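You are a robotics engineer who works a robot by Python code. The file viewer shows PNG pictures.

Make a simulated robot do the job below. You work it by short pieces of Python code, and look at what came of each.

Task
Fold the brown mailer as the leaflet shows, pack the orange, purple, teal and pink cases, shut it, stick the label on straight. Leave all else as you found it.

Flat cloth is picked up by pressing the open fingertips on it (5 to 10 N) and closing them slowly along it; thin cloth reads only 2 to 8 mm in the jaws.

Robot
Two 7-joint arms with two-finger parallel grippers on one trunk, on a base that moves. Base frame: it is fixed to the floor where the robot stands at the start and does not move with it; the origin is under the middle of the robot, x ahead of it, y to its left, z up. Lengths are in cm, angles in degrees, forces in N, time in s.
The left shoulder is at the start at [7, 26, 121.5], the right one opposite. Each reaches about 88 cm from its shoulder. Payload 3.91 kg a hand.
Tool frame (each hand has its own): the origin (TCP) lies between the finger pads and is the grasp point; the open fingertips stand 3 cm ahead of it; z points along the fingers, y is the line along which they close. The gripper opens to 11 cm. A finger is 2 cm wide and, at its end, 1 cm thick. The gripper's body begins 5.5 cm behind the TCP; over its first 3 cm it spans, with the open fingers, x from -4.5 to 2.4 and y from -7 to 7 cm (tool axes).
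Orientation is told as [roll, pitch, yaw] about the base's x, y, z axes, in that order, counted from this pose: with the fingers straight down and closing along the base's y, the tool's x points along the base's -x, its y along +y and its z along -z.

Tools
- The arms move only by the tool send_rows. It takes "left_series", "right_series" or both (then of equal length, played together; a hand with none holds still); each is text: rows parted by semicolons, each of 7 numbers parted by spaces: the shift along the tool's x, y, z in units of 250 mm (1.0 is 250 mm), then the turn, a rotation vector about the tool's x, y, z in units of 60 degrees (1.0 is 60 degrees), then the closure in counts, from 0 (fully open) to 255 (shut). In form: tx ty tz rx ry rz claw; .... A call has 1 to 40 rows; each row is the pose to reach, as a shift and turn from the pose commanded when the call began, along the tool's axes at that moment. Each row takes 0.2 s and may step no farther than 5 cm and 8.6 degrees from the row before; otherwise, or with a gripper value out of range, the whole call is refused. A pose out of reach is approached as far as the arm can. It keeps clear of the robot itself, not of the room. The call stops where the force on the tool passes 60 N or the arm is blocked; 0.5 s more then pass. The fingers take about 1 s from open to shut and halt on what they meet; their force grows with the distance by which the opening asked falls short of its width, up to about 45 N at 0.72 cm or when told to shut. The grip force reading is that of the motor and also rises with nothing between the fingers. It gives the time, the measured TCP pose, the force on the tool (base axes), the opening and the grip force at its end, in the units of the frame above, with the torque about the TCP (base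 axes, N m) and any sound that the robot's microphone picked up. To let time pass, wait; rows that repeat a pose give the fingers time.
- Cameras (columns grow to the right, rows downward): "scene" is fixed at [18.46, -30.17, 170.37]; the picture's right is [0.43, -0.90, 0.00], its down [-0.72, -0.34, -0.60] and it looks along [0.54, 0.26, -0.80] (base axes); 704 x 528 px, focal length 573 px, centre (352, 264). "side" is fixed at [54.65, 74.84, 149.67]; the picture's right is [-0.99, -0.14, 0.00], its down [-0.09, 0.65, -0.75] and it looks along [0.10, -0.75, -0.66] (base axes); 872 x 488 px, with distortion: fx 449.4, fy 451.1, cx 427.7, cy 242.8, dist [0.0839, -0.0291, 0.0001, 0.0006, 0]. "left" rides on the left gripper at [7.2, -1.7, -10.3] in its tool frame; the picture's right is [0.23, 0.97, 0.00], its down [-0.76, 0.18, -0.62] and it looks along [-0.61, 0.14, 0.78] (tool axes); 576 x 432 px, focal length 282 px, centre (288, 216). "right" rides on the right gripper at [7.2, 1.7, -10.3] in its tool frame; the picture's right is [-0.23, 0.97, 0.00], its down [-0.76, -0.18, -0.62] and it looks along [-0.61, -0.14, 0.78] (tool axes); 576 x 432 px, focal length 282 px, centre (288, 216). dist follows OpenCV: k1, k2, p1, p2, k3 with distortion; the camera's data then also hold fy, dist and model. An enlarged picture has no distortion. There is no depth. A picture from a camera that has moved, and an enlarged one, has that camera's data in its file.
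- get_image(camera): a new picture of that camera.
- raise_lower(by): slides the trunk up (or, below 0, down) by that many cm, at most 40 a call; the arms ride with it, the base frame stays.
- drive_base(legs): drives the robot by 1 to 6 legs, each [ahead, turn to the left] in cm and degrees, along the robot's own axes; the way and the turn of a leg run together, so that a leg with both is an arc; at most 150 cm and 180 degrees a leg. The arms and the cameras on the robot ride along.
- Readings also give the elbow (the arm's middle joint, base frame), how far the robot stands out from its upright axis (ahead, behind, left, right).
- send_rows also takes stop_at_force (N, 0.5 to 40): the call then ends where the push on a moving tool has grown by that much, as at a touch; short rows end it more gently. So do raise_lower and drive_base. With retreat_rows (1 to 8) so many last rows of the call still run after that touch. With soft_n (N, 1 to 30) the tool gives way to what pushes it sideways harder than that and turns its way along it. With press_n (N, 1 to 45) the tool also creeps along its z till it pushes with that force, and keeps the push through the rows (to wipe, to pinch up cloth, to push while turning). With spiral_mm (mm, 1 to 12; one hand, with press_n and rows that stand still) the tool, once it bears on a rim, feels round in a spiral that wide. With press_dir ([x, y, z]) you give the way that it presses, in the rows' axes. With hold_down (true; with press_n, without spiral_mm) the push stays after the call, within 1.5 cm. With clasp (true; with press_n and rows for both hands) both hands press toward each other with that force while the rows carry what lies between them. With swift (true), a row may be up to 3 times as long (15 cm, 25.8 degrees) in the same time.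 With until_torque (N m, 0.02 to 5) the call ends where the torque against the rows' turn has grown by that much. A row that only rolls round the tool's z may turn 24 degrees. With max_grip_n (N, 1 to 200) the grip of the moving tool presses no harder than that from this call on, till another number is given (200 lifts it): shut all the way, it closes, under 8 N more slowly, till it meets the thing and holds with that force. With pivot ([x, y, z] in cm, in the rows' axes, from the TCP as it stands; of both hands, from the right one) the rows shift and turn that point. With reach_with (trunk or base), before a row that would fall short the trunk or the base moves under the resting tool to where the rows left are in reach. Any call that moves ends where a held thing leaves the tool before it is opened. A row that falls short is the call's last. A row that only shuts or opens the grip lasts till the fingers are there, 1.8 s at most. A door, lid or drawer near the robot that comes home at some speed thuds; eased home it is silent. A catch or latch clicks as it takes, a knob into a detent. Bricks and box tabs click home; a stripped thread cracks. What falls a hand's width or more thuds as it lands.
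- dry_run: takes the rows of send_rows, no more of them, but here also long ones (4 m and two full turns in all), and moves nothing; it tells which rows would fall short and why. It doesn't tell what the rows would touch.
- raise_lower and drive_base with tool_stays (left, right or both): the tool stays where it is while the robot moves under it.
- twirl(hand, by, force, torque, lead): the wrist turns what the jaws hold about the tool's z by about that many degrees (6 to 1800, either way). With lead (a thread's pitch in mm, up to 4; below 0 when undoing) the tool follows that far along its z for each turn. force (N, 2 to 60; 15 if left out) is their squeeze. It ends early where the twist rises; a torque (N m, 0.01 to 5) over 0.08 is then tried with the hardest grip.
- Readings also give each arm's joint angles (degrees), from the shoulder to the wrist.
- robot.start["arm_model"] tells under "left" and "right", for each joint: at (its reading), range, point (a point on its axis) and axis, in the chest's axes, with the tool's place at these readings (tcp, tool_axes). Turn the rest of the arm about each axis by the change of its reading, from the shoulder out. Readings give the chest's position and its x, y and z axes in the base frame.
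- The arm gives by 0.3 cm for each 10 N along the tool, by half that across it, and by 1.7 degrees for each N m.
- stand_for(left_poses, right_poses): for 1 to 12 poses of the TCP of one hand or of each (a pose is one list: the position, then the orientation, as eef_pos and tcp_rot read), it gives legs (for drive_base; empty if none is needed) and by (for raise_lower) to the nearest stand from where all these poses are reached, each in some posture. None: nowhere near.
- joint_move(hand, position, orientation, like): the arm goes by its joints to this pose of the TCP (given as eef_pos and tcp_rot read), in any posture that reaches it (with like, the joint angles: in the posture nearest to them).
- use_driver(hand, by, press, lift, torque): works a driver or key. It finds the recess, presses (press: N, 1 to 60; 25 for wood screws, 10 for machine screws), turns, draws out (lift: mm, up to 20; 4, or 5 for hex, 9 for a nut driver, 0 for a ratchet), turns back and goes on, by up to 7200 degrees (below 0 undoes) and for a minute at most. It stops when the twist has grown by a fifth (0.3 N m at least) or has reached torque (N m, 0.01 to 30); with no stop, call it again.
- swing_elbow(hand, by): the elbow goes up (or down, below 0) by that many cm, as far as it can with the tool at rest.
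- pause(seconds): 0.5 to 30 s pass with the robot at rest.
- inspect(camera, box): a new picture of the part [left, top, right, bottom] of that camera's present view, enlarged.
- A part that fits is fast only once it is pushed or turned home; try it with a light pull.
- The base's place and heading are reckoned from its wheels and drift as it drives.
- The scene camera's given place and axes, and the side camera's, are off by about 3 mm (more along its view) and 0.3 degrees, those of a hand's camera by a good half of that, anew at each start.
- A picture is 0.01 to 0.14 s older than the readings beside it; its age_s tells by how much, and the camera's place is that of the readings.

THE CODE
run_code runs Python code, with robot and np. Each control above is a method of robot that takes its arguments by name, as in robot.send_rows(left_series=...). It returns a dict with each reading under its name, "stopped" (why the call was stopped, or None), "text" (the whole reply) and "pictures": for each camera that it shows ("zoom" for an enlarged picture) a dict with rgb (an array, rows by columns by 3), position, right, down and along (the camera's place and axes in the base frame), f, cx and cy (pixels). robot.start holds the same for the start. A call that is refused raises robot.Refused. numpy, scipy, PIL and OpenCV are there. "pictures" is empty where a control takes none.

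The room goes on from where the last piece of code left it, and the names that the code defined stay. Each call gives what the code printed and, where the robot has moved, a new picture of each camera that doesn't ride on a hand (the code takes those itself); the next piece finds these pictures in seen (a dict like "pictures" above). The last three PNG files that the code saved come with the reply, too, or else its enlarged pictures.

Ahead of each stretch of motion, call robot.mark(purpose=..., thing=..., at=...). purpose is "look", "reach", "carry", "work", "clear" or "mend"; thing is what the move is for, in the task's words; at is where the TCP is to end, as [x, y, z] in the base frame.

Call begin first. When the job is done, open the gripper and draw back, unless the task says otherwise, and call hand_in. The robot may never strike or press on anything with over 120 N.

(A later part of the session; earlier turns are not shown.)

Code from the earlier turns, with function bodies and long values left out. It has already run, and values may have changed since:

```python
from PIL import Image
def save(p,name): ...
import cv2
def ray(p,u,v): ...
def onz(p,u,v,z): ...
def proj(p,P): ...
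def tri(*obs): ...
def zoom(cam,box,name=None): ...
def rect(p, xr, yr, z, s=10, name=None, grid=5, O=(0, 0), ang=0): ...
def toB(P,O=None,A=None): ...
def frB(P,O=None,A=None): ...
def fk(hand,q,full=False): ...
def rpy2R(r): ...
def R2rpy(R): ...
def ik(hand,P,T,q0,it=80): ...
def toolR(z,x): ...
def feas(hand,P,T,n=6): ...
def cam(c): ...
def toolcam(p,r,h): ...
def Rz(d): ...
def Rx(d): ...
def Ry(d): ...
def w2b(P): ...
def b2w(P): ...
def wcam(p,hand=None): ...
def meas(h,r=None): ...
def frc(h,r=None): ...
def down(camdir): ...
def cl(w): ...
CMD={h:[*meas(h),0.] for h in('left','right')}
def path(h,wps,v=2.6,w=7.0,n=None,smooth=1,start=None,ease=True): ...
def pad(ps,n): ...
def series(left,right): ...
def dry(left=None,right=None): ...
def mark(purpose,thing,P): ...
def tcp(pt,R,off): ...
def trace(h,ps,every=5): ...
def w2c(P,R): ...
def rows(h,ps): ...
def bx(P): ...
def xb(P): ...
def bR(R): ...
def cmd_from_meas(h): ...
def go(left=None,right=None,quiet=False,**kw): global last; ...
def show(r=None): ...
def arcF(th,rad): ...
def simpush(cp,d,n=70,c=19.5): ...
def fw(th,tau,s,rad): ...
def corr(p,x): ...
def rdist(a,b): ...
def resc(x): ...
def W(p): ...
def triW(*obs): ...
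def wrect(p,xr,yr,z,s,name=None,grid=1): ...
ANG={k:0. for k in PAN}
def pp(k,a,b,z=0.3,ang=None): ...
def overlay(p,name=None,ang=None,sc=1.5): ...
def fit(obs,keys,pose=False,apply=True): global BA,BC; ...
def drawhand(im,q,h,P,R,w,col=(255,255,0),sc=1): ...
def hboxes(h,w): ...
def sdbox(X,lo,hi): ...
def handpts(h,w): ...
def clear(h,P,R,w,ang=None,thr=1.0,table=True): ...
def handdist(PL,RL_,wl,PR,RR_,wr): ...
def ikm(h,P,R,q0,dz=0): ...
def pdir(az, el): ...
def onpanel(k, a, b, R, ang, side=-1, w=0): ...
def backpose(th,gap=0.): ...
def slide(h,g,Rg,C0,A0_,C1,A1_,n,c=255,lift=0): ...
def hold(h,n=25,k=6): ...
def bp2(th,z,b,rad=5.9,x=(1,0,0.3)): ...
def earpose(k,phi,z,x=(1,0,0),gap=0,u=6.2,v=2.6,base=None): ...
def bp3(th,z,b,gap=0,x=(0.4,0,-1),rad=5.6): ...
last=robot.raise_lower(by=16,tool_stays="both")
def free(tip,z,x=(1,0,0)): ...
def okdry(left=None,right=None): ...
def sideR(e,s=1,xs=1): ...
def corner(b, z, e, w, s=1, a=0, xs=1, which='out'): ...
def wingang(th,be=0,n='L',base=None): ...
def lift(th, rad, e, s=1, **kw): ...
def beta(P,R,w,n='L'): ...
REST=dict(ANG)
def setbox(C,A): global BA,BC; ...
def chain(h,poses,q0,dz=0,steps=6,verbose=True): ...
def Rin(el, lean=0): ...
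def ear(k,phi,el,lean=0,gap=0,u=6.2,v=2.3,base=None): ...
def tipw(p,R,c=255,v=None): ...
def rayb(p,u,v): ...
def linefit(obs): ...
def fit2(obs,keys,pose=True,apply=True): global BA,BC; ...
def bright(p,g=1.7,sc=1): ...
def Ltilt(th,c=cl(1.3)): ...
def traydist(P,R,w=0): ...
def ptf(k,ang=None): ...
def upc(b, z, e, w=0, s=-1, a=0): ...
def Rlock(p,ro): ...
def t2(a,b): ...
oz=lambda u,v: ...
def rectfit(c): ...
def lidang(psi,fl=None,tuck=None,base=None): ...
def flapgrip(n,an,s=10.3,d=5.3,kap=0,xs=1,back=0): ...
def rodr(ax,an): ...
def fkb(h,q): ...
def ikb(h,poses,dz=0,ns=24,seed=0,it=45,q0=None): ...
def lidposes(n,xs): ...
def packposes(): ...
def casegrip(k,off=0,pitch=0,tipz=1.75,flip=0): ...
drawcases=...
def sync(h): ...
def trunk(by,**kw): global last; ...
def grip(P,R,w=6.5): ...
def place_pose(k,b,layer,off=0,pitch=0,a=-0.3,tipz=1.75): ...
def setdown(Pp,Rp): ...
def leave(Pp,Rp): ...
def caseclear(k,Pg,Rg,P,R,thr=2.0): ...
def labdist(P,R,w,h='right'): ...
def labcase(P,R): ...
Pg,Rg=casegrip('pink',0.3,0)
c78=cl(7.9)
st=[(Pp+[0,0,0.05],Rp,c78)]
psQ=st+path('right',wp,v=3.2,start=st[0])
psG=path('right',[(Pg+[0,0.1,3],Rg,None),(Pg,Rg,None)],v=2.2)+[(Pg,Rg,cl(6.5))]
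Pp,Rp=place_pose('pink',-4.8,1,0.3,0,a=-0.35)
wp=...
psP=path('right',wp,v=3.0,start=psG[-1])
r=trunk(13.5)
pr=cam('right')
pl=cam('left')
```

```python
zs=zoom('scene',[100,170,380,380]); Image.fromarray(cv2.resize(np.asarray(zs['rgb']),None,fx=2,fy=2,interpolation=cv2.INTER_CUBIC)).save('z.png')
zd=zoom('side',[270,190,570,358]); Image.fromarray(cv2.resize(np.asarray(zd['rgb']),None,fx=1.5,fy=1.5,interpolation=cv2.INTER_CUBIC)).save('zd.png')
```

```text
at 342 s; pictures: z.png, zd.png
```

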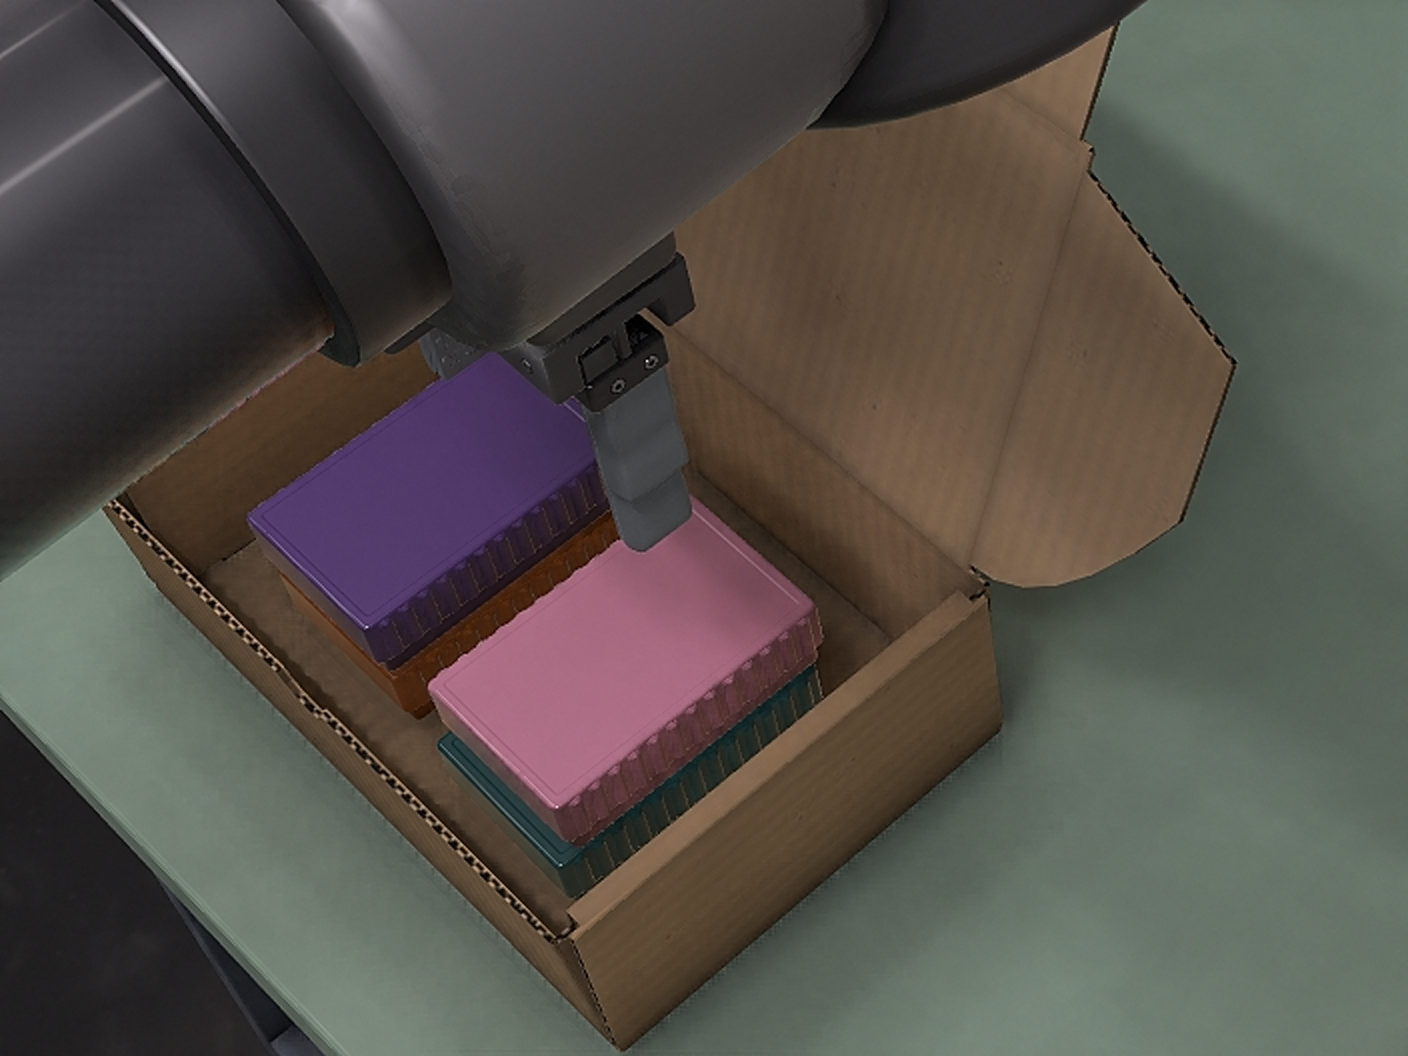

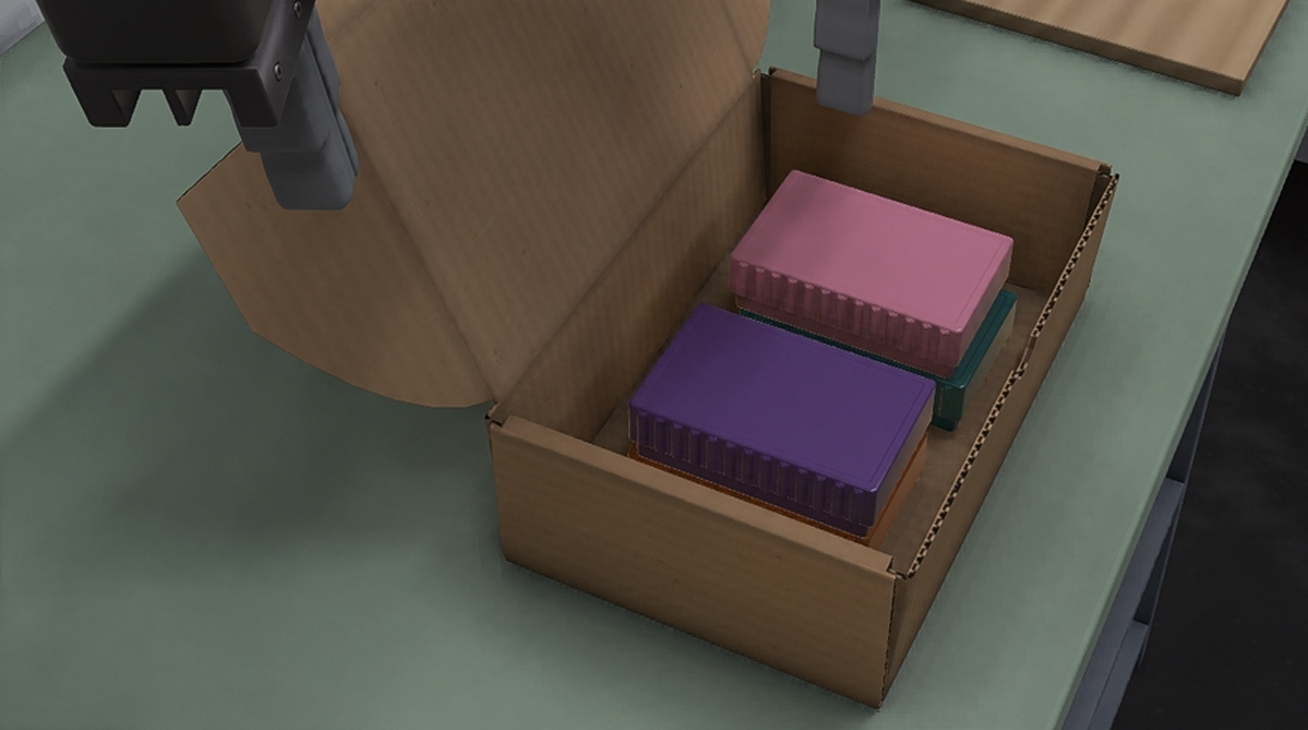

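```python
ANG.update(REST); s2=lambda u,v:(u/2,v/2); s15=lambda u,v:(u/1.5,v/1.5)
obs=[(zs,'outR',(-8.25,-12.9,.05),s2(622,1050)),(zs,'outR',(8.25,-12.9,.05),s2(1001,729)),(zs,'outR',(-8.25,-20.65,.05),s2(572,938)),(zs,'outR',(8.25,-20.65,.05),s2(988,597)),
 (zs,'front',(-15.9,-12.5,.18),s2(560,939)),(zs,'back',(15.9,-12.5,.18),s2(988,587)),(zs,'flR',(28.8,-18.7),s2(1232,362)),(zs,'flR',(22.8,-18.7),s2(1181,520)),(zs,'flR',(31.3,-11.75),s2(1087,173)),(zs,'lid',(31.9,-11.75),s2(1090,148)),
 (zd,'outL',(-8.25,12.9,.05),s15(878,709)),(zd,'outL',(8.25,12.9,.05),s15(505,560)),(zd,'outL',(-8.25,20.65,.05),s15(895,575)),(zd,'outL',(8.25,20.65,.05),s15(490,422)),(zd,'front',(-15.9,12.5,.18),s15(906,577)),(zd,'front',(-15.9,-12.5,.18),s15(1117,176)),(zd,'back',(15.9,12.5,.18),s15(487,417)),
 (zd,'flL',(28.8,18.7),s15(177,203)),(zd,'flL',(22.8,18.7),s15(253,330)),(pl,'lid',(31.9,11.75),s15(704,152)),(pl,'flL',(19.7,16.9),s15(579,17))]
fit2(obs,['front','back','lid','flL','flR']); REST.update(ANG)
overlay(zs,'z.png',None,2); overlay(zd,'zd.png'); overlay(pl,'l.png')
print('psi',180-REST['back']-REST['lid'])
for nm,a_,b_ in(('purple FL',(248,517),(876,490)),('purple FR',(364,628),(934,381)),('pink FL',(429,684),(962,333)),('pink FR',(558,811),(1013,239)),('teal FL',(438,742),(951,388)),('teal FR',(565,866),(1017,294))):
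    print(nm,xb(triW((zs,*s2(*a_)),(zd,*s15(*b_)))[0]).round(2))
```

```text
{'front': 86.52, 'back': 82.21, 'lid': -15.31, 'flL': -60.69, 'flR': 1.82, 'a': -6.76, 'b': -1.82, 'rot': -0.33} res [0.12 0.04 0.05 0.16 0.29 0.43 0.06 0.08 0.34 0.18 0.05 0.1  0.26 0.25
 0.07 0.15 0.44 0.65 0.59 0.27 2.02]
psi 113.09790078789632
purple FL [-5.71  7.95  6.39]
purple FR [-5.62  1.54  6.38]
pink FL [-5.53 -1.67  6.29]
pink FR [-5.48 -8.27  6.2 ]
teal FL [-5.68 -1.47  3.1 ]
teal FR [-5.97 -8.22  3.19]
at 342 s; pictures: z.png, zd.png, l.png
```

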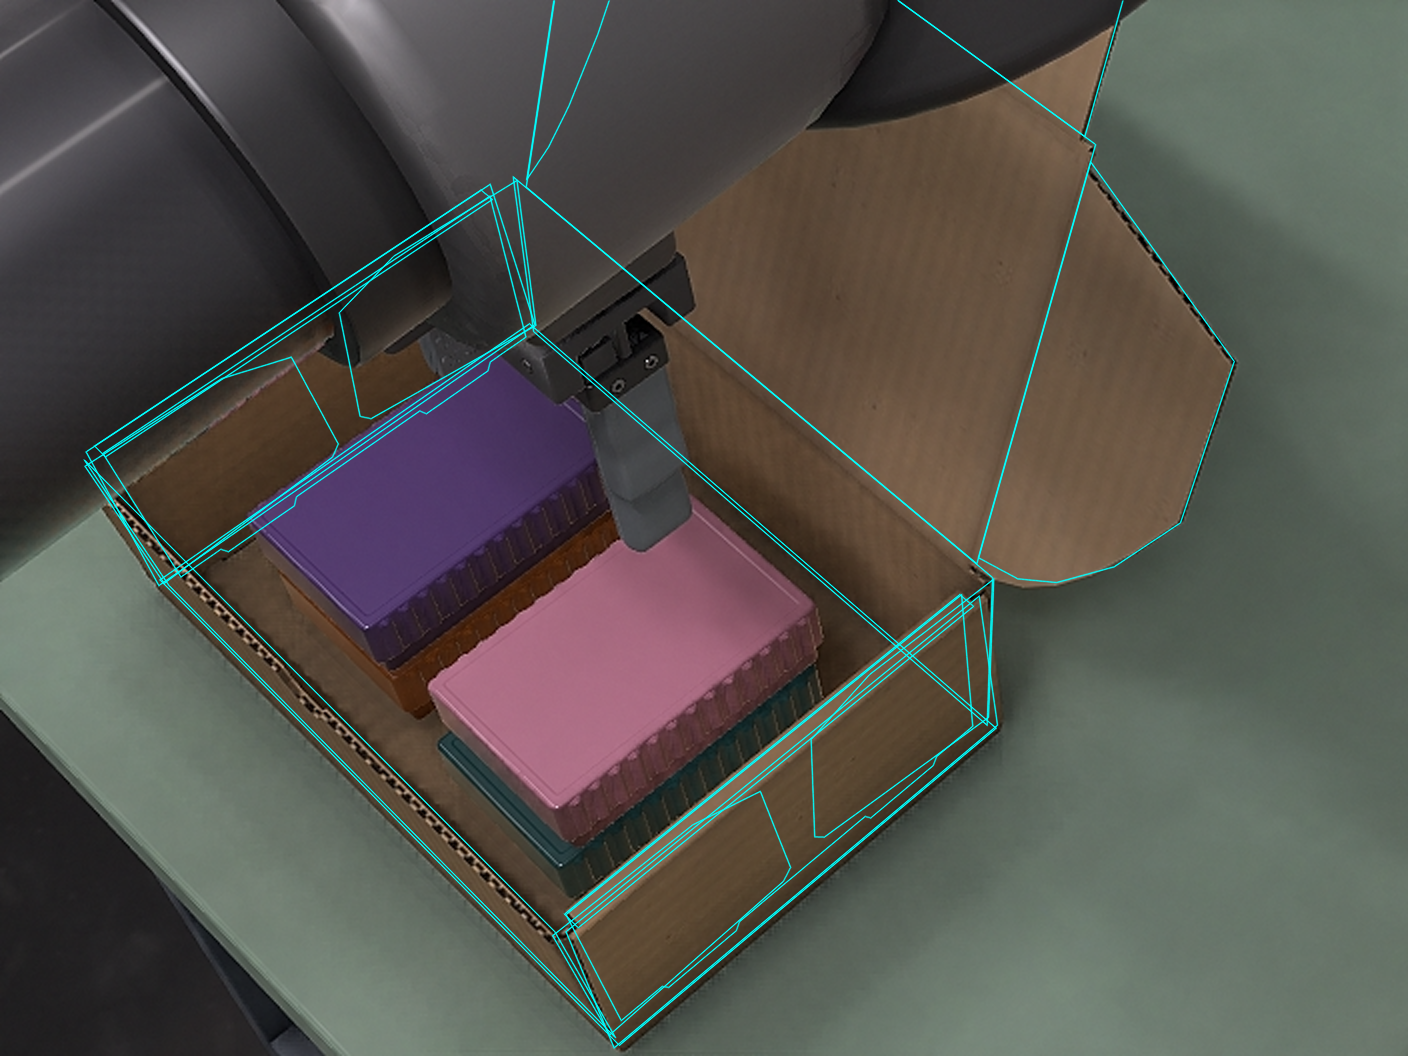

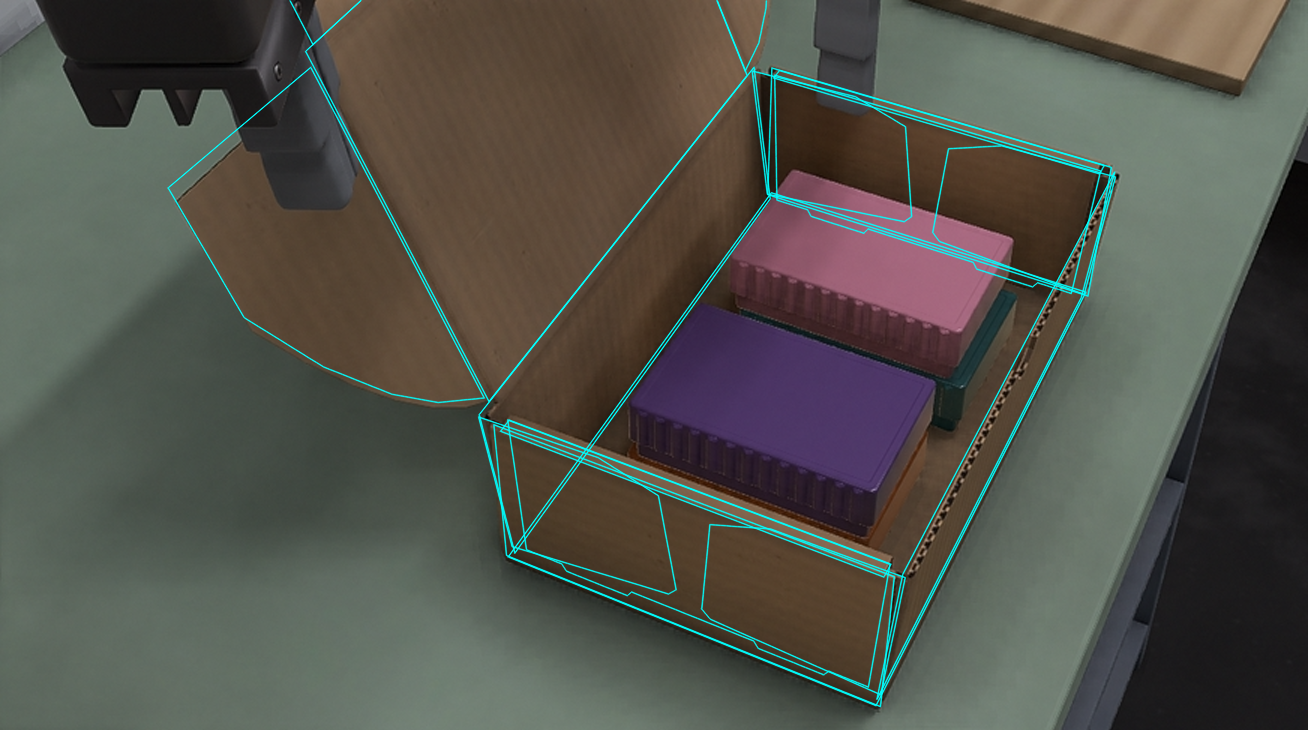

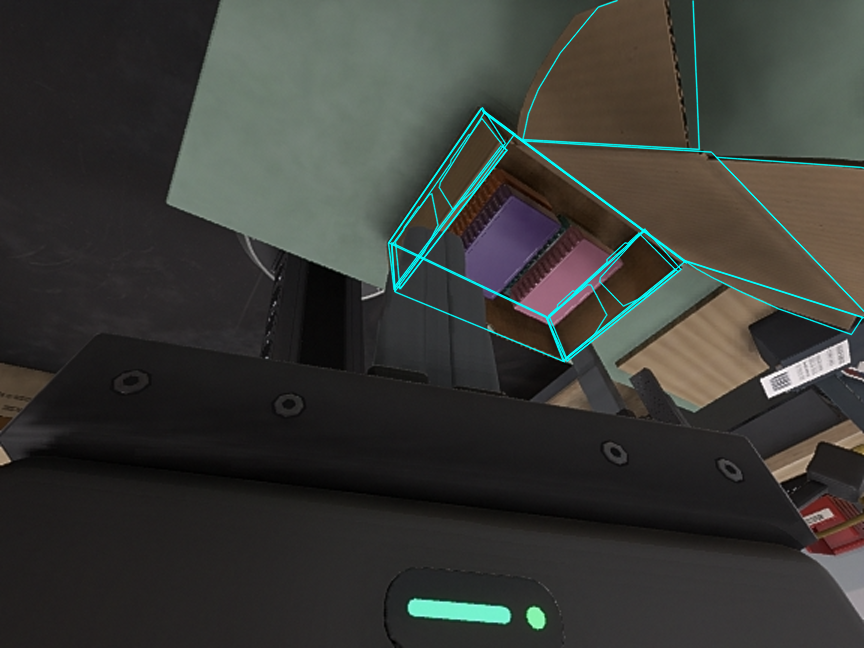

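```python
obs[-1]=(pl,'flL',(22.8,18.7),s15(579,17))
fit2(obs,['front','back','lid','flL','flR','tuck'][:5]); REST.update(ANG); psi0=180-REST['back']-REST['lid']; print('psi',psi0)
qR=np.array(last['right_joint angles']); qL=np.array(last['left_joint angles'])
for xs in(-1,1):
  for kap in(8,14,20):
    st=[flapgrip('R',lidang(psi,(f,f)),xs=xs,kap=kap,d=5.0,s=10.3,back=bk) for psi,f,bk in((psi0,0,5),(psi0,0,0),(100,0,0),(97,45,0),(95,92,0),(80,92,0),(65,92,0),(55,92,0),(43,92,0),(43,92,5))]
    m,q=ikb('right',st,0); print(xs,kap,m)
    if kap==14: print(q)
```

```text
{'front': 86.22, 'back': 86.23, 'lid': -20.45, 'flL': -55.11, 'flR': -0.9, 'a': -6.73, 'b': -1.87, 'rot': -0.14} res [0.07 0.12 0.08 0.09 0.21 0.15 0.14 0.18 0.18 0.05 0.04 0.09 0.19 0.24
 0.13 0.21 0.07 0.11 0.1  0.19 0.1 ]
psi 114.22800508783217
-1 8 [-11  -2  24  26  24  22  13  15  13   9]
-1 14 [-5  4 27 28 24 20 15 15  7 12]
[[  97    2 -152   40  -52   76 -129]
 [  92    3 -143   41  -60   66 -134]
 [  97   22 -120   77  -57   28 -120]
 [  99   27 -117  102  -56    3  -60]
 [ 103   14 -122  108  -60   -5    3]
 [ 101   10 -126  122  -64  -30   21]
 [  48   31  -96  129   36 -100 -119]
 [  42   32  -84  129  -28  -98  -65]
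 [  71   14 -138  124  -11 -108  -32]
 [ -22   -2  -42  132   55  -35  147]]
-1 20 [ 0 10 29 31 23 18 14 16  9 16]
1 8 [-11  -2  24  26   0   8  13  15  19   9]
1 14 [-5  4 26 28  1 13  7 15 21 12]
[[  97    2 -152   40  -52   76   51]
 [  92    3 -143   40  -61   67   45]
 [  97   22 -120   77  -58   28   59]
 [  99   28 -117  102  -56    3  119]
 [ 114    5 -142  109  -39   -1 -171]
 [ 103    9 -129  122  -60  -30 -159]
 [  97   -8 -140  129  -77  -52 -122]
 [  26   27  -59  129  -53  -99  117]
 [ -10    6  -49  123   62  -39  -22]
 [ -19    1  -46  132   61  -35  -33]]
1 20 [ 0 10 29 30  4 18 14 16 24 16]
at 342 s; pictures: none, as the robot has not moved
```

```python
KAP,GS,GD=14,10.4,5.0
an0=lidang(psi0,(-55,-1))
def Rflap(psi,f,back=0,bw=88,s=GS):
    b_=dict(REST); b_['back']=bw; return flapgrip('R',lidang(psi,(f,f),base=b_),xs=-1,kap=KAP,d=GD,s=s,back=back)
Rh=Rflap(101,0)[1]
mid=bx(pp('flR',15.9+12,-(11.75+GD+0.4),0.18,an0))
Pst=mid-(3-1.65)*Rh[:,2]
wr=[tipw((4,-13,21.5),Ry(3)@down(35),cl(5)),tipw((11,-17.5,24),Rz(-15)@Rh,cl(3.4)),(Pst-4.5*Rh[:,2],Rh,cl(3.2)),(Pst,Rh,cl(3.2),1.8)]
psR=path('right',wr)
for P_,R_,c_ in psR: print(xb(P_+3*R_[:,2]).round(1),clear('right',P_,R_,11*(1-c_/255),an0,2.0,False))
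print(okdry(None,psR))
def Lpush(psi,f,e,pitch=0,gap=0,s=10.5,d=5.4,bw=88):
    b_=dict(REST); b_['back']=bw; an=lidang(psi,(f,max(f,0)),base=b_); R=Ry(-pitch)@sideR(e,1)
    return bx(onpanel('flL',15.9+s,11.75+d,R,an)-gap*ptf('flL',an)[0][:,2]),bR(R),an
o=[]
for psi,f,e,gap in((100,-55,72,1.5),(100,-55,72,0.3),(99,-25,62,0),(98,5,50,0),(97,35,38,0),(96,65,26,0),(95,97,18,0),(80,97,15,0),(60,97,15,0),(43,97,15,0)):
    P,R,an=Lpush(psi,f,e,gap=gap); o.append((P,R)); print(psi,f,xb(P+3*R[:,2]).round(1),clear('left',P,R,0,an,2.5))
print(ikb('left',o,0))
```

```text
[ 0.  -5.5 17.5] {}
[ 0.6 -6.6 18.1] {}
[ 1.4 -8.1 18.9] {}
[ 2.2 -9.7 19.7] {}
[  3.1 -11.3  20.6] {}
[  4.  -12.7  21.3] {}
[  5.1 -13.6  21.8] {}
[  6.2 -14.4  22.2] {}
[  7.4 -15.1  22.6] {}
[  8.5 -15.8  23.1] {}
[  9.6 -16.6  23.5] {}
[ 10.8 -17.2  23.6] {}
[ 12.1 -17.6  23.1] {}
[ 13.3 -17.7  22. ] {'flR': (1.5, 'tip+')}
[ 13.8 -17.5  20.6] {'flR': (1.0, 'tip+')}
[ 13.7 -17.2  19.1] {'flR': (1.1, 'tip+')}
[ 13.5 -16.9  17.9] {'flR': (1.1, 'fin+')}
[ 13.3 -16.7  17.3] {'flR': (1.0, 'tip-')}
True
100 -55 [16.2 12.5 17.3] {'tuck': (1.3, 'side'), 'flL': (-0.1, 'fin-')}
100 -55 [15.5 13.5 17.4] {'tuck': (0.8, 'body'), 'flL': (-0.8, 'fin-')}
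99 -25 [13.5 16.1 17.8] {'flL': (-0.8, 'fin-')}
98 5 [10.6 17.2 18.3] {'flL': (-0.2, 'fin+')}
97 35 [ 7.7 16.9 18.7] {'flL': (0.1, 'tip+')}
96 65 [ 5.  14.9 18.9] {'flL': (0.1, 'tip+')}
95 97 [ 3.9 11.6 18.9] {'flL': (0.0, 'tip+')}
80 97 [ 1.2 11.6 17.4] {'flL': (0.1, 'tip+')}
60 97 [-1.6 11.6 14.4] {'flL': (0.0, 'tip+')}
43 97 [-3.  11.6 11.2] {'outL': (2.3, 'tip-'), 'topL': (2.1, 'tip-'), 'inL': (2.1, 'tip-'), 'flL': (0.0, 'tip+')}
(array([31, 31, 36, 42, 49, 51, 51, 49, 48, 51]), array([[  92,   16, -115,   69,  -53,   21,  -31],
       [  93,   18, -114,   72,  -53,   20,  -31],
       [  90,   29, -111,   80,  -47,   21,  -34],
       [  84,   39, -103,   86,  -42,   23,  -38],
       [  76,   46,  -98,   91,  -34,   27,  -40],
       [  64,   48,  -88,   93,  -29,   30,  -43],
       [  56,   46,  -82,   93,  -26,   32,  -44],
       [  48,   47,  -76,   95,  -27,   32,  -48],
       [  44,   48,  -77,   96,  -24,   31,  -52],
       [  42,   46,  -79,   93,  -22,   32,  -55]]))
at 342 s; pictures: scene, side
```

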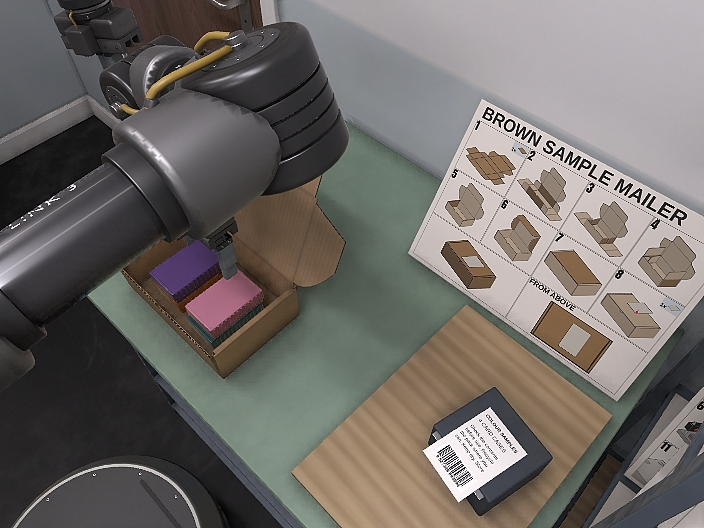

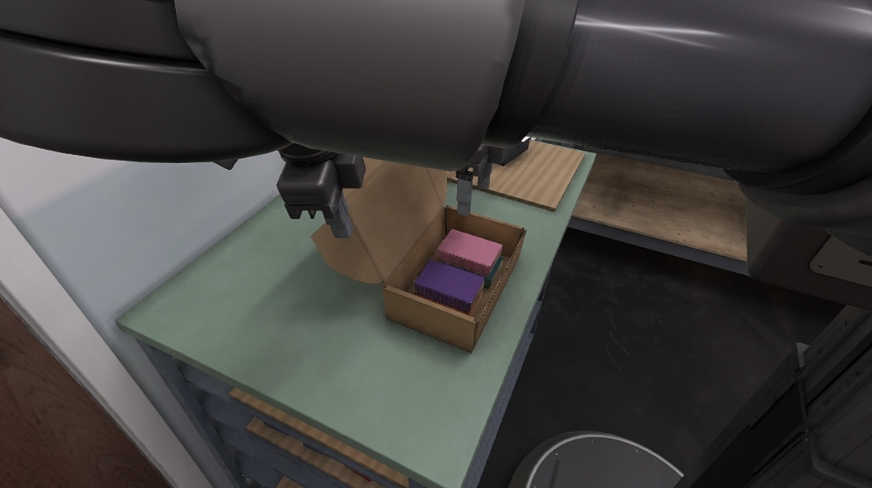

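```python
keys=[psR[5],psR[10],psR[-1]]+[(*Rflap(p,f),255) for p,f in((100,0),(99,23),(97,45),(96,70),(95,93),(85,93),(75,93),(65,93),(58,93),(52,93),(47,93),(43,93))]+[(*Rflap(43,93,4.5),200)]
dry(None,keys)
psL=path('left',[tipw((13,23,24),Rx(-24)@down(8),255),tipw((17,21.5,20),sideR(56,1),255)],n=len(psR))
print([clear('left',p[0],p[1],0,an0,3) for p in psL[-3:]])
if okdry(psL,psR):
    mark('reach','brown mailer: lid flaps',psR[-1][0])
    r=go(psL,psR); pr=cam('right'); overlay(pr,'r.png',an0)
```

```text
right hand would fall short: row 12, 13, 14, 15, 16 (row 12: joint 3, 5 at its end (1 is at the shoulder); short by 0.9 cm and 4.0 degrees; another posture of the arm reaches the last pose; with reach_with the robot looks for a place from which the rows are in reach)
[{}, {}, {}]
left box [17.02 23.08 22.48] err [ 0.02 -0.1  -0.01] rerr [-0.1  0.   0.1] F [0.3 0.2 0.1] T [-0.02 -0.02  0.  ] w 0.0 gf 30.9 q [91, 32, -111, 69, -47, 34, -43]
right box [ 13.77 -17.54  20.04] err [-0.12 -0.07 -0.13] rerr [ 0.1  0.4 -0.4] F [-0.4 -0.7  0.3] T [ 0.   -0.01  0.  ] w 3.35 gf 0.1 q [97, 16, -127, 66, -54, 37, -123]
t 345.7 chest z 138.87 stopped:  []
at 346 s; pictures: scene, side, r.png
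```

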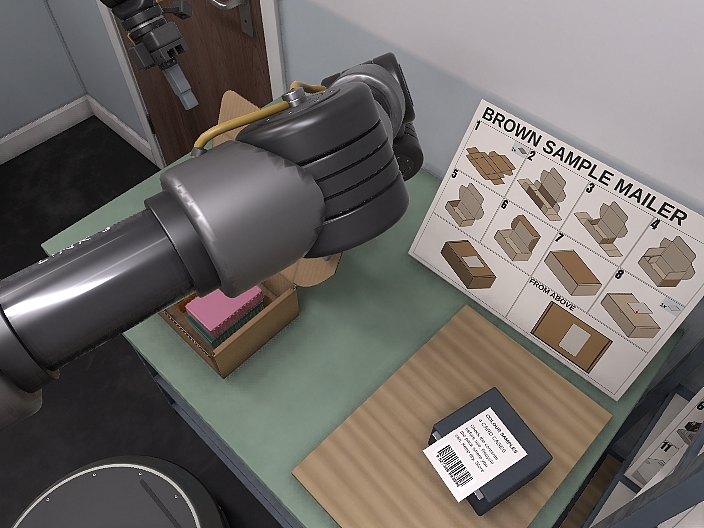

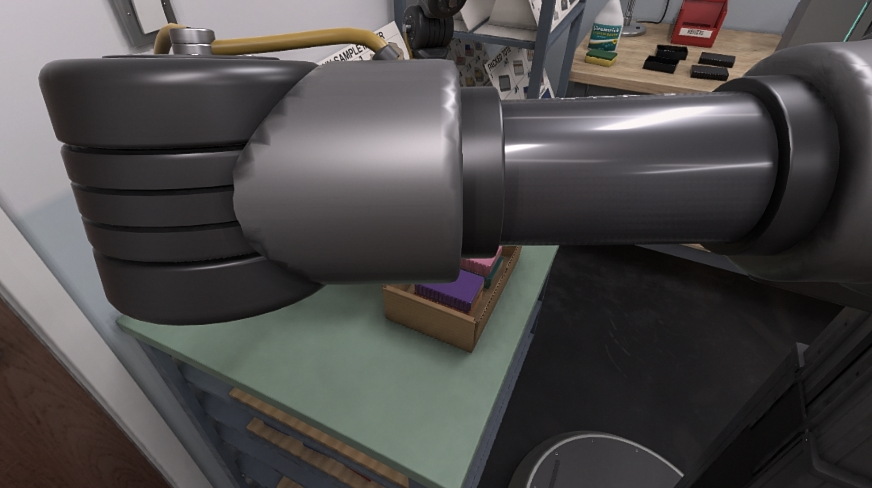

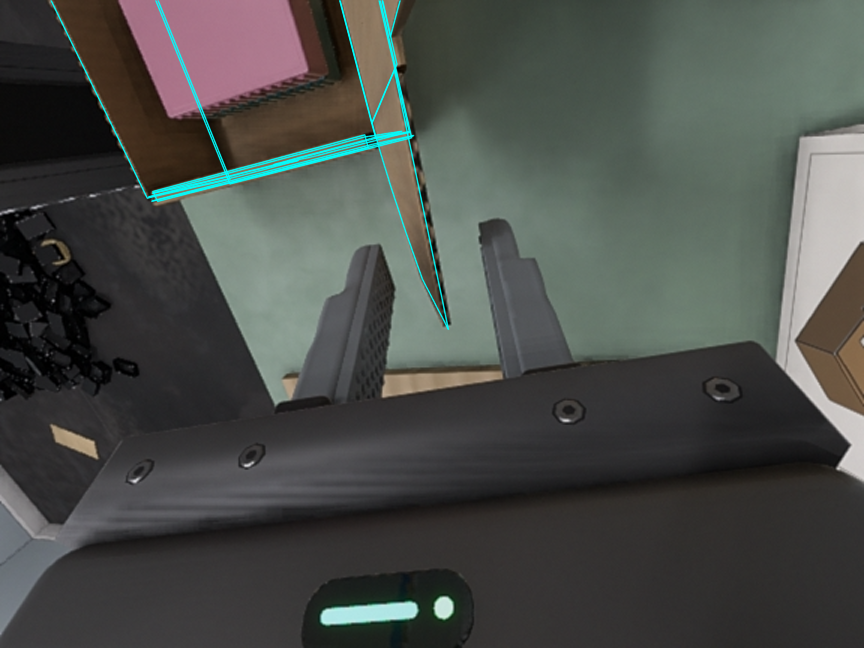

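```python
def Rflap(psi,f,back=0,bw=88,s=GS,kap=KAP,d=GD,sh=(0,0,0),ctr=1.5):
    b_=dict(REST); b_['back']=bw; an=lidang(psi,(f,f),base=b_)
    # pad point 'ctr' behind the tip stays at the same place on the flap as in the KAP pose
    s0=s+ctr*np.cos(np.radians(KAP)); d0=d+ctr*np.sin(np.radians(KAP))
    P,R=flapgrip('R',an,xs=-1,kap=kap,d=d0,s=s0,back=back-ctr); return P+sh,R
for k_end,psi_end,sh in((-8,45,0),(-8,45,3),(0,45,3),(-14,45,0),(-8,50,0),(-8,45,-1)):
    ks=[]
    for p,f in((100,0),(99,23),(97,45),(96,70),(95,93),(85,93),(75,93),(65,93),(58,93),(52,93),(psi_end,93)):
        u=np.clip((95-p)/(95-psi_end),0,1); ks.append((*Rflap(p,f,kap=KAP+u*(k_end-KAP),sh=(sh*u,0,0) if sh>=0 else (0,0,-4)),255))
    ks.append((ks[-1][0]-4*ks[-1][1][:,2],ks[-1][1],200))
    print(k_end,psi_end,sh,robot.dry_run(**series(None,ks))['text'][:170]); b_=dict(REST); b_['back']=88; print('   ',clear('right',ks[-2][0]-[max(sh,0),0,0]+[0,0,4*(sh<0)],ks[-2][1],0.3,lidang(psi_end,(93,93),base=b_),2.0))
```

```text
-8 45 0 every row is in reach
    {'tuck': (0.9, 'flange'), 'flR': (0.0, 'fin+')}
-8 45 3 every row is in reach
    {'tuck': (0.9, 'flange'), 'flR': (0.0, 'fin+')}
0 45 3 right hand would fall short: row 12 (row 12: joint 3, 5 at its end (1 is at the shoulder); short by 3.7 cm and 1.0 degrees; another posture of the arm reaches the last po
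    {'tuck': (1.5, 'cam'), 'flR': (0.0, 'tip-')}
-14 45 0 every row is in reach
    {'tuck': (-0.3, 'body'), 'flR': (0.0, 'fin+')}
-8 50 0 every row is in reach
    {'tuck': (0.9, 'flange'), 'flR': (0.0, 'fin-')}
-8 45 -1 every row is in reach
    {'tuck': (0.9, 'flange'), 'flR': (0.0, 'fin+')}
at 346 s; pictures: scene, side
```

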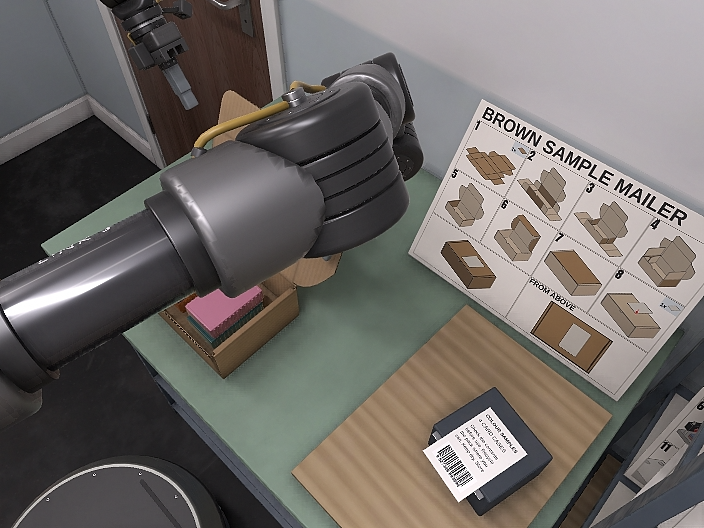

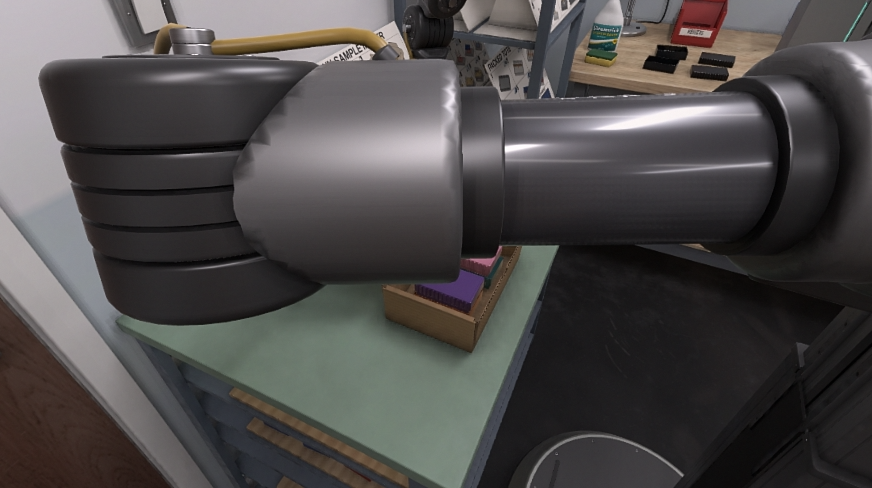

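```python
def AN(psi,f,bw=88,fl=None):
    b_=dict(REST); b_['back']=bw; return lidang(psi,(f if fl is None else fl,f),base=b_)
KE=-7
seqR=[(106,0,12,2.2),(101,10,4,1.4),(99,22,KE,0.7),(99,22,KE,0),(98,45,KE,0),(96,70,KE,0),(95,93,KE,0),(85,93,KE,0),(75,93,KE,0),(65,93,KE,0),(55,93,KE,0),(45,93,KE,0)]
ks=[]
for p,f,k,w in seqR:
    P,R=Rflap(p,f,kap=k,d=5.2); ks.append((P,R,cl(w))); print(p,f,k,xb(P+3*R[:,2]).round(1),clear('right',P,R,max(w,0.3),AN(p,f),2.0))
ks.append((ks[-1][0]-4*ks[-1][1][:,2],ks[-1][1],200))
dry(None,ks)
```

```text
106 0 12 [ 11.3 -17.   18. ] {'tuck': (1.7, 'cam'), 'flR': (1.0, 'fin-')}
101 10 4 [  9.4 -17.1  18.3] {'tuck': (0.5, 'cam'), 'flR': (0.6, 'fin+')}
99 22 -7 [  7.9 -17.1  18.6] {'tuck': (0.8, 'cam'), 'flR': (0.2, 'tip-')}
99 22 -7 [  7.9 -17.1  18.6] {'tuck': (0.8, 'cam'), 'flR': (0.0, 'tip-')}
98 45 -7 [  5.8 -15.8  18.8] {'tuck': (1.5, 'cam'), 'flR': (0.0, 'tip-')}
96 70 -7 [  4.1 -13.7  18.9] {'tuck': (1.7, 'flange'), 'flR': (0.0, 'tip+')}
95 93 -7 [  3.6 -11.5  18.8] {'tuck': (1.1, 'flange'), 'flR': (0.0, 'fin-')}
85 93 -7 [  1.8 -11.5  17.8] {'tuck': (1.1, 'flange'), 'flR': (0.0, 'fin+')}
75 93 -7 [  0.1 -11.5  16.5] {'tuck': (1.1, 'flange'), 'flR': (0.0, 'tip+')}
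65 93 -7 [ -1.2 -11.5  15. ] {'tuck': (1.1, 'flange'), 'flR': (0.0, 'fin+')}
55 93 -7 [ -2.3 -11.5  13.2] {'tuck': (1.1, 'flange'), 'flR': (0.0, 'tip-')}
45 93 -7 [ -3.  -11.5  11.3] {'tuck': (1.1, 'flange'), 'flR': (0.0, 'fin+')}
right hand would fall short: row 13 (row 13: joint 3, 5 at its end (1 is at the shoulder); short by 1.1 cm and 0.0 degrees; another posture of the arm reaches the last pose; with reach_with the robot looks for a place from which the rows are in reach)
at 346 s; pictures: scene, side
```

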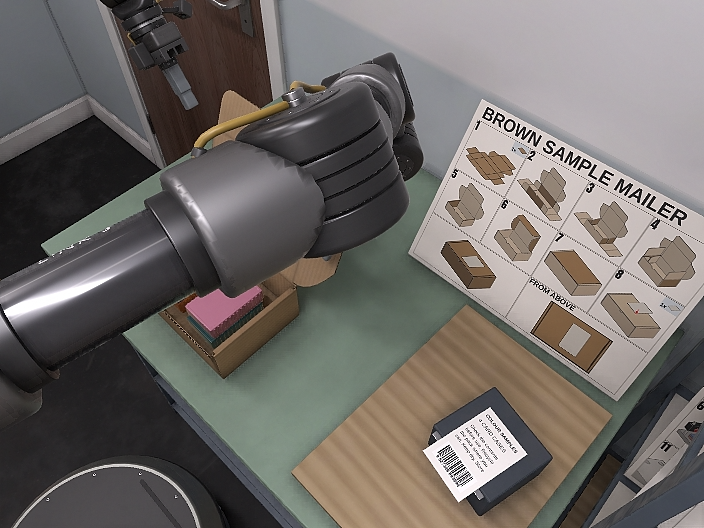

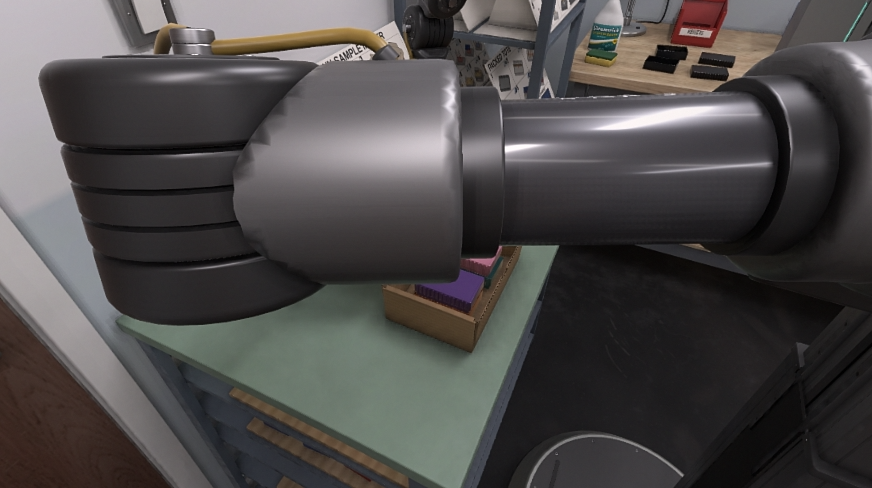

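```python
wr=[]
for p,f,k,w in[(108,0,14,1.8),(102,0,14,0.55),(100,28,11,0.55),(98,52,KE,0.55)]:
    P,R=Rflap(p,f,kap=k,d=5.2)
    if p==108: R=Rh; 
    wr.append((P,R,cl(w),1.0))
psR=path('right',wr,w=6.5)
for P_,R_,c_ in psR: print(xb(P_+3*R_[:,2]).round(1),round(11*(1-c_/255),2))
for p,f,k in((101,14,12.5),(100,28,11),(99,40,2),(98,52,KE)):
    P,R=Rflap(p,f,kap=k,d=5.2); print(clear('right',P,R,0.5,AN(p,f),2.5),clear('right',P,R,0.5,AN(p+4,f+5),2.5))
psR+= [(psR[-1][0],psR[-1][1],255)]*3
psL=[tuple(CMD['left'])]*6+path('left',[tipw((19,19,18.6),sideR(55,1),255),tipw((18.0,14.8,17.0),sideR(54,1),255)],n=len(psR)-8)
print([clear('left',p[0],p[1],0,AN(98,52,fl=-55),2.5) for p in psL[-4:]])
if okdry(psL,psR):
    mark('work','brown mailer: lid flaps',psR[-1][0])
    r=go(psL,psR,max_grip_n=18); an=AN(98,52,fl=-55); pr=cam('right'); overlay(pr,'r.png',an); pl=cam('left'); overlay(pl,'l.png',an); overlay(cam('scene'),'s.png',an)
```

```text
[ 13.  -16.8  17.4] 2.97
[ 12.4 -16.9  17.6] 2.28
[ 11.5 -16.9  17.9] 1.38
[ 10.6 -16.9  18.1] 0.55
[  9.9 -16.8  18.3] 0.55
[  9.3 -16.7  18.4] 0.55
[  8.6 -16.6  18.5] 0.55
[  8.  -16.4  18.6] 0.55
[  7.5 -16.3  18.7] 0.55
[  6.9 -16.   18.7] 0.55
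[  6.4 -15.8  18.7] 0.55
[  5.9 -15.6  18.8] 0.55
[  5.5 -15.4  18.9] 0.55
[  5.3 -15.3  18.9] 0.55
{'tuck': (1.9, 'cam'), 'flR': (0.1, 'tip-')} {'tuck': (2.0, 'cam'), 'flR': (-0.3, 'fin+')}
{'tuck': (1.8, 'cam'), 'flR': (0.1, 'fin+')} {'tuck': (1.7, 'cam'), 'flR': (-0.2, 'fin+')}
{'tuck': (0.8, 'cam'), 'flR': (0.1, 'tip-')} {'tuck': (0.3, 'cam'), 'flR': (-0.1, 'fin+')}
{'tuck': (1.7, 'cam'), 'flR': (0.1, 'fin-')} {'tuck': (0.1, 'cam'), 'flR': (-0.0, 'tip-')}
[{'flL': (1.8, 'tip+')}, {'flL': (1.4, 'fin+')}, {'flL': (1.2, 'fin+')}, {'flL': (1.1, 'fin+')}]
left box [18.06 16.61 19.36] err [ 0.06  0.05 -0.07] rerr [ 0.2 -0.   0. ] F [-0.3 -0.3 -0.6] T [-0.   -0.02 -0.05] w 0.0 gf 31.7 q [86, 25, -109, 64, -43, 31, -41]
   mean F [ 0.13  0.06 -0.02]
right box [  6.16 -15.14  21.87] err [ 0.12 -0.06  0.07] rerr [ 1.   0.3 -0.1] F [-0.4 -0.3 -0.3] T [0.39 0.07 0.05] w 0.24 gf 18.4 q [99, 12, -120, 83, -71, 24, -60]
   mean F [-0.21 -0.54  0.97]
t 350.1 chest z 139.27 stopped:  []
at 350 s; pictures: scene, side, r.png, l.png, s.png
```

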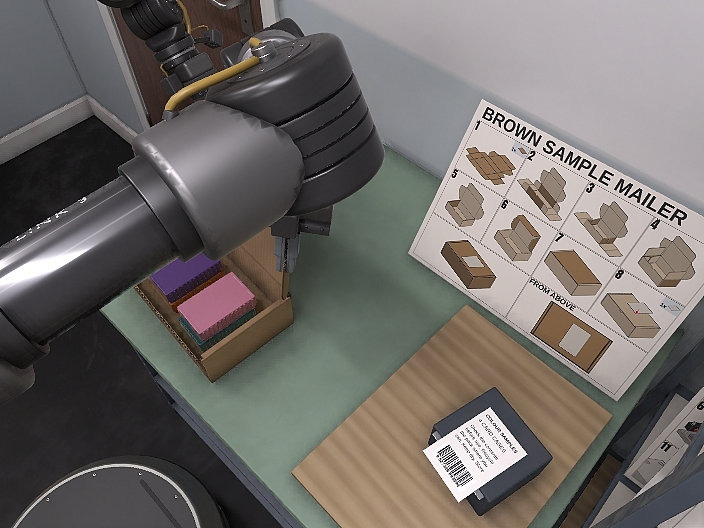

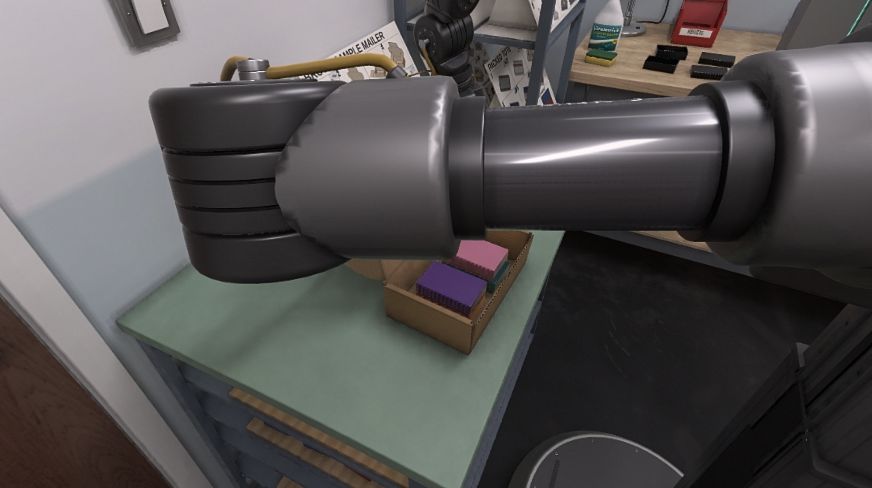

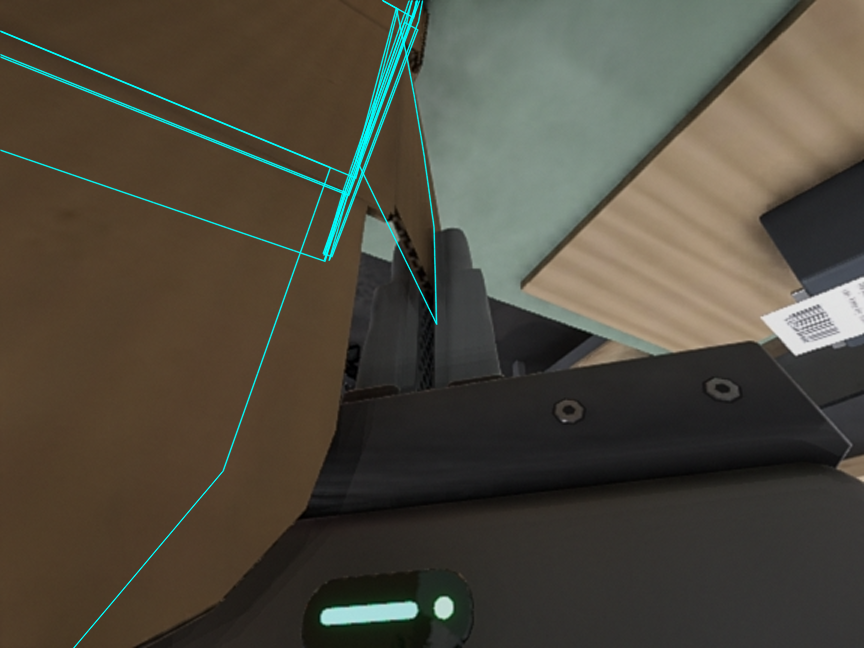

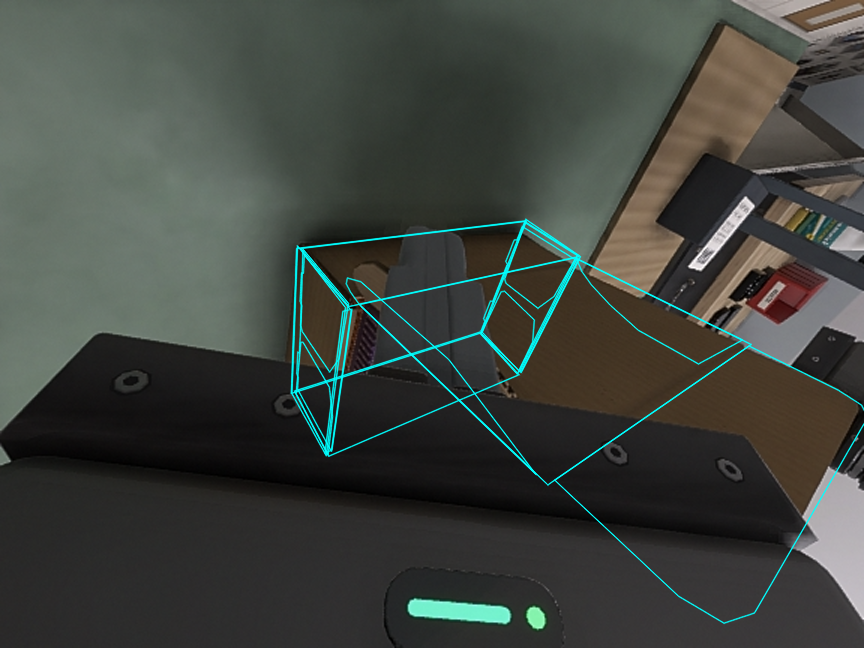

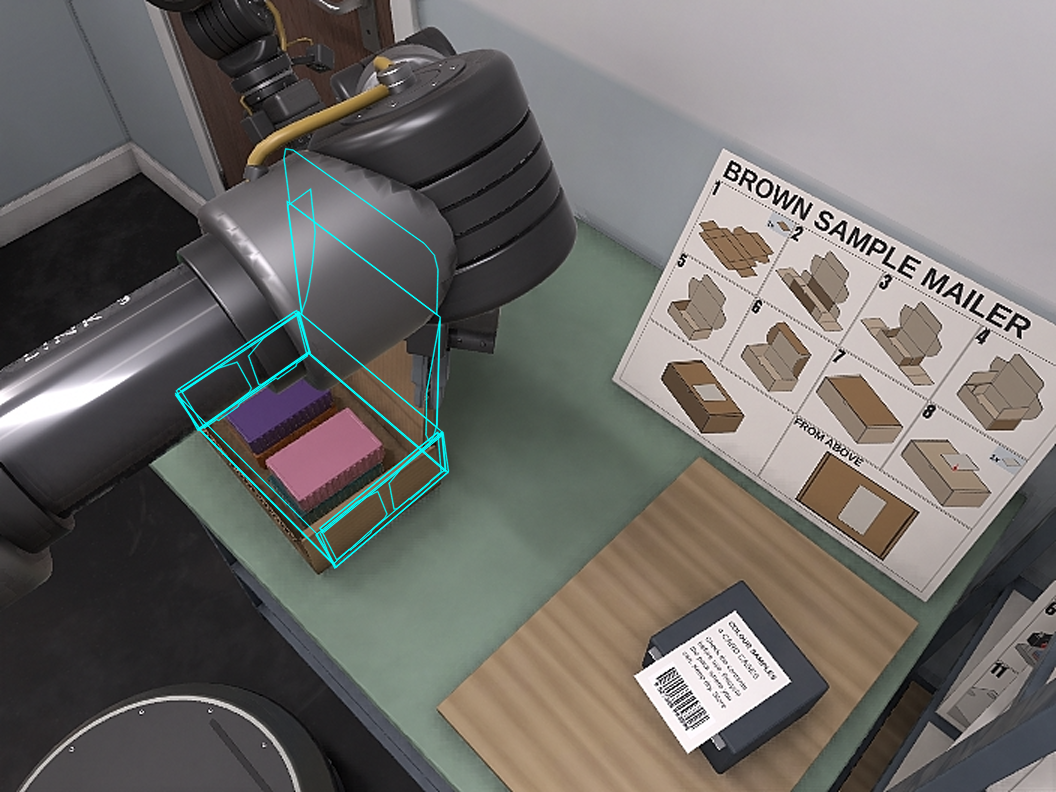

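```python
pr=cam('right'); pl=cam('left')
zs=zoom('scene',[110,210,350,390]); Image.fromarray(cv2.resize(np.asarray(zs['rgb']),None,fx=1.6,fy=1.6,interpolation=cv2.INTER_CUBIC)).save('z.png')
zd=zoom('side',[320,220,570,360]); Image.fromarray(cv2.resize(np.asarray(zd['rgb']),None,fx=1.3,fy=1.3,interpolation=cv2.INTER_CUBIC)).save('zd.png')
a_=cv2.resize(bright(pl,1.8)['rgb'],None,fx=1.5,fy=1.5,interpolation=cv2.INTER_CUBIC); b_=cv2.resize(bright(pr,1.8)['rgb'],None,fx=1.5,fy=1.5,interpolation=cv2.INTER_CUBIC)
Image.fromarray(np.vstack([a_,b_])).save('lr.png')
```

```text
at 350 s; pictures: z.png, zd.png, lr.png
```

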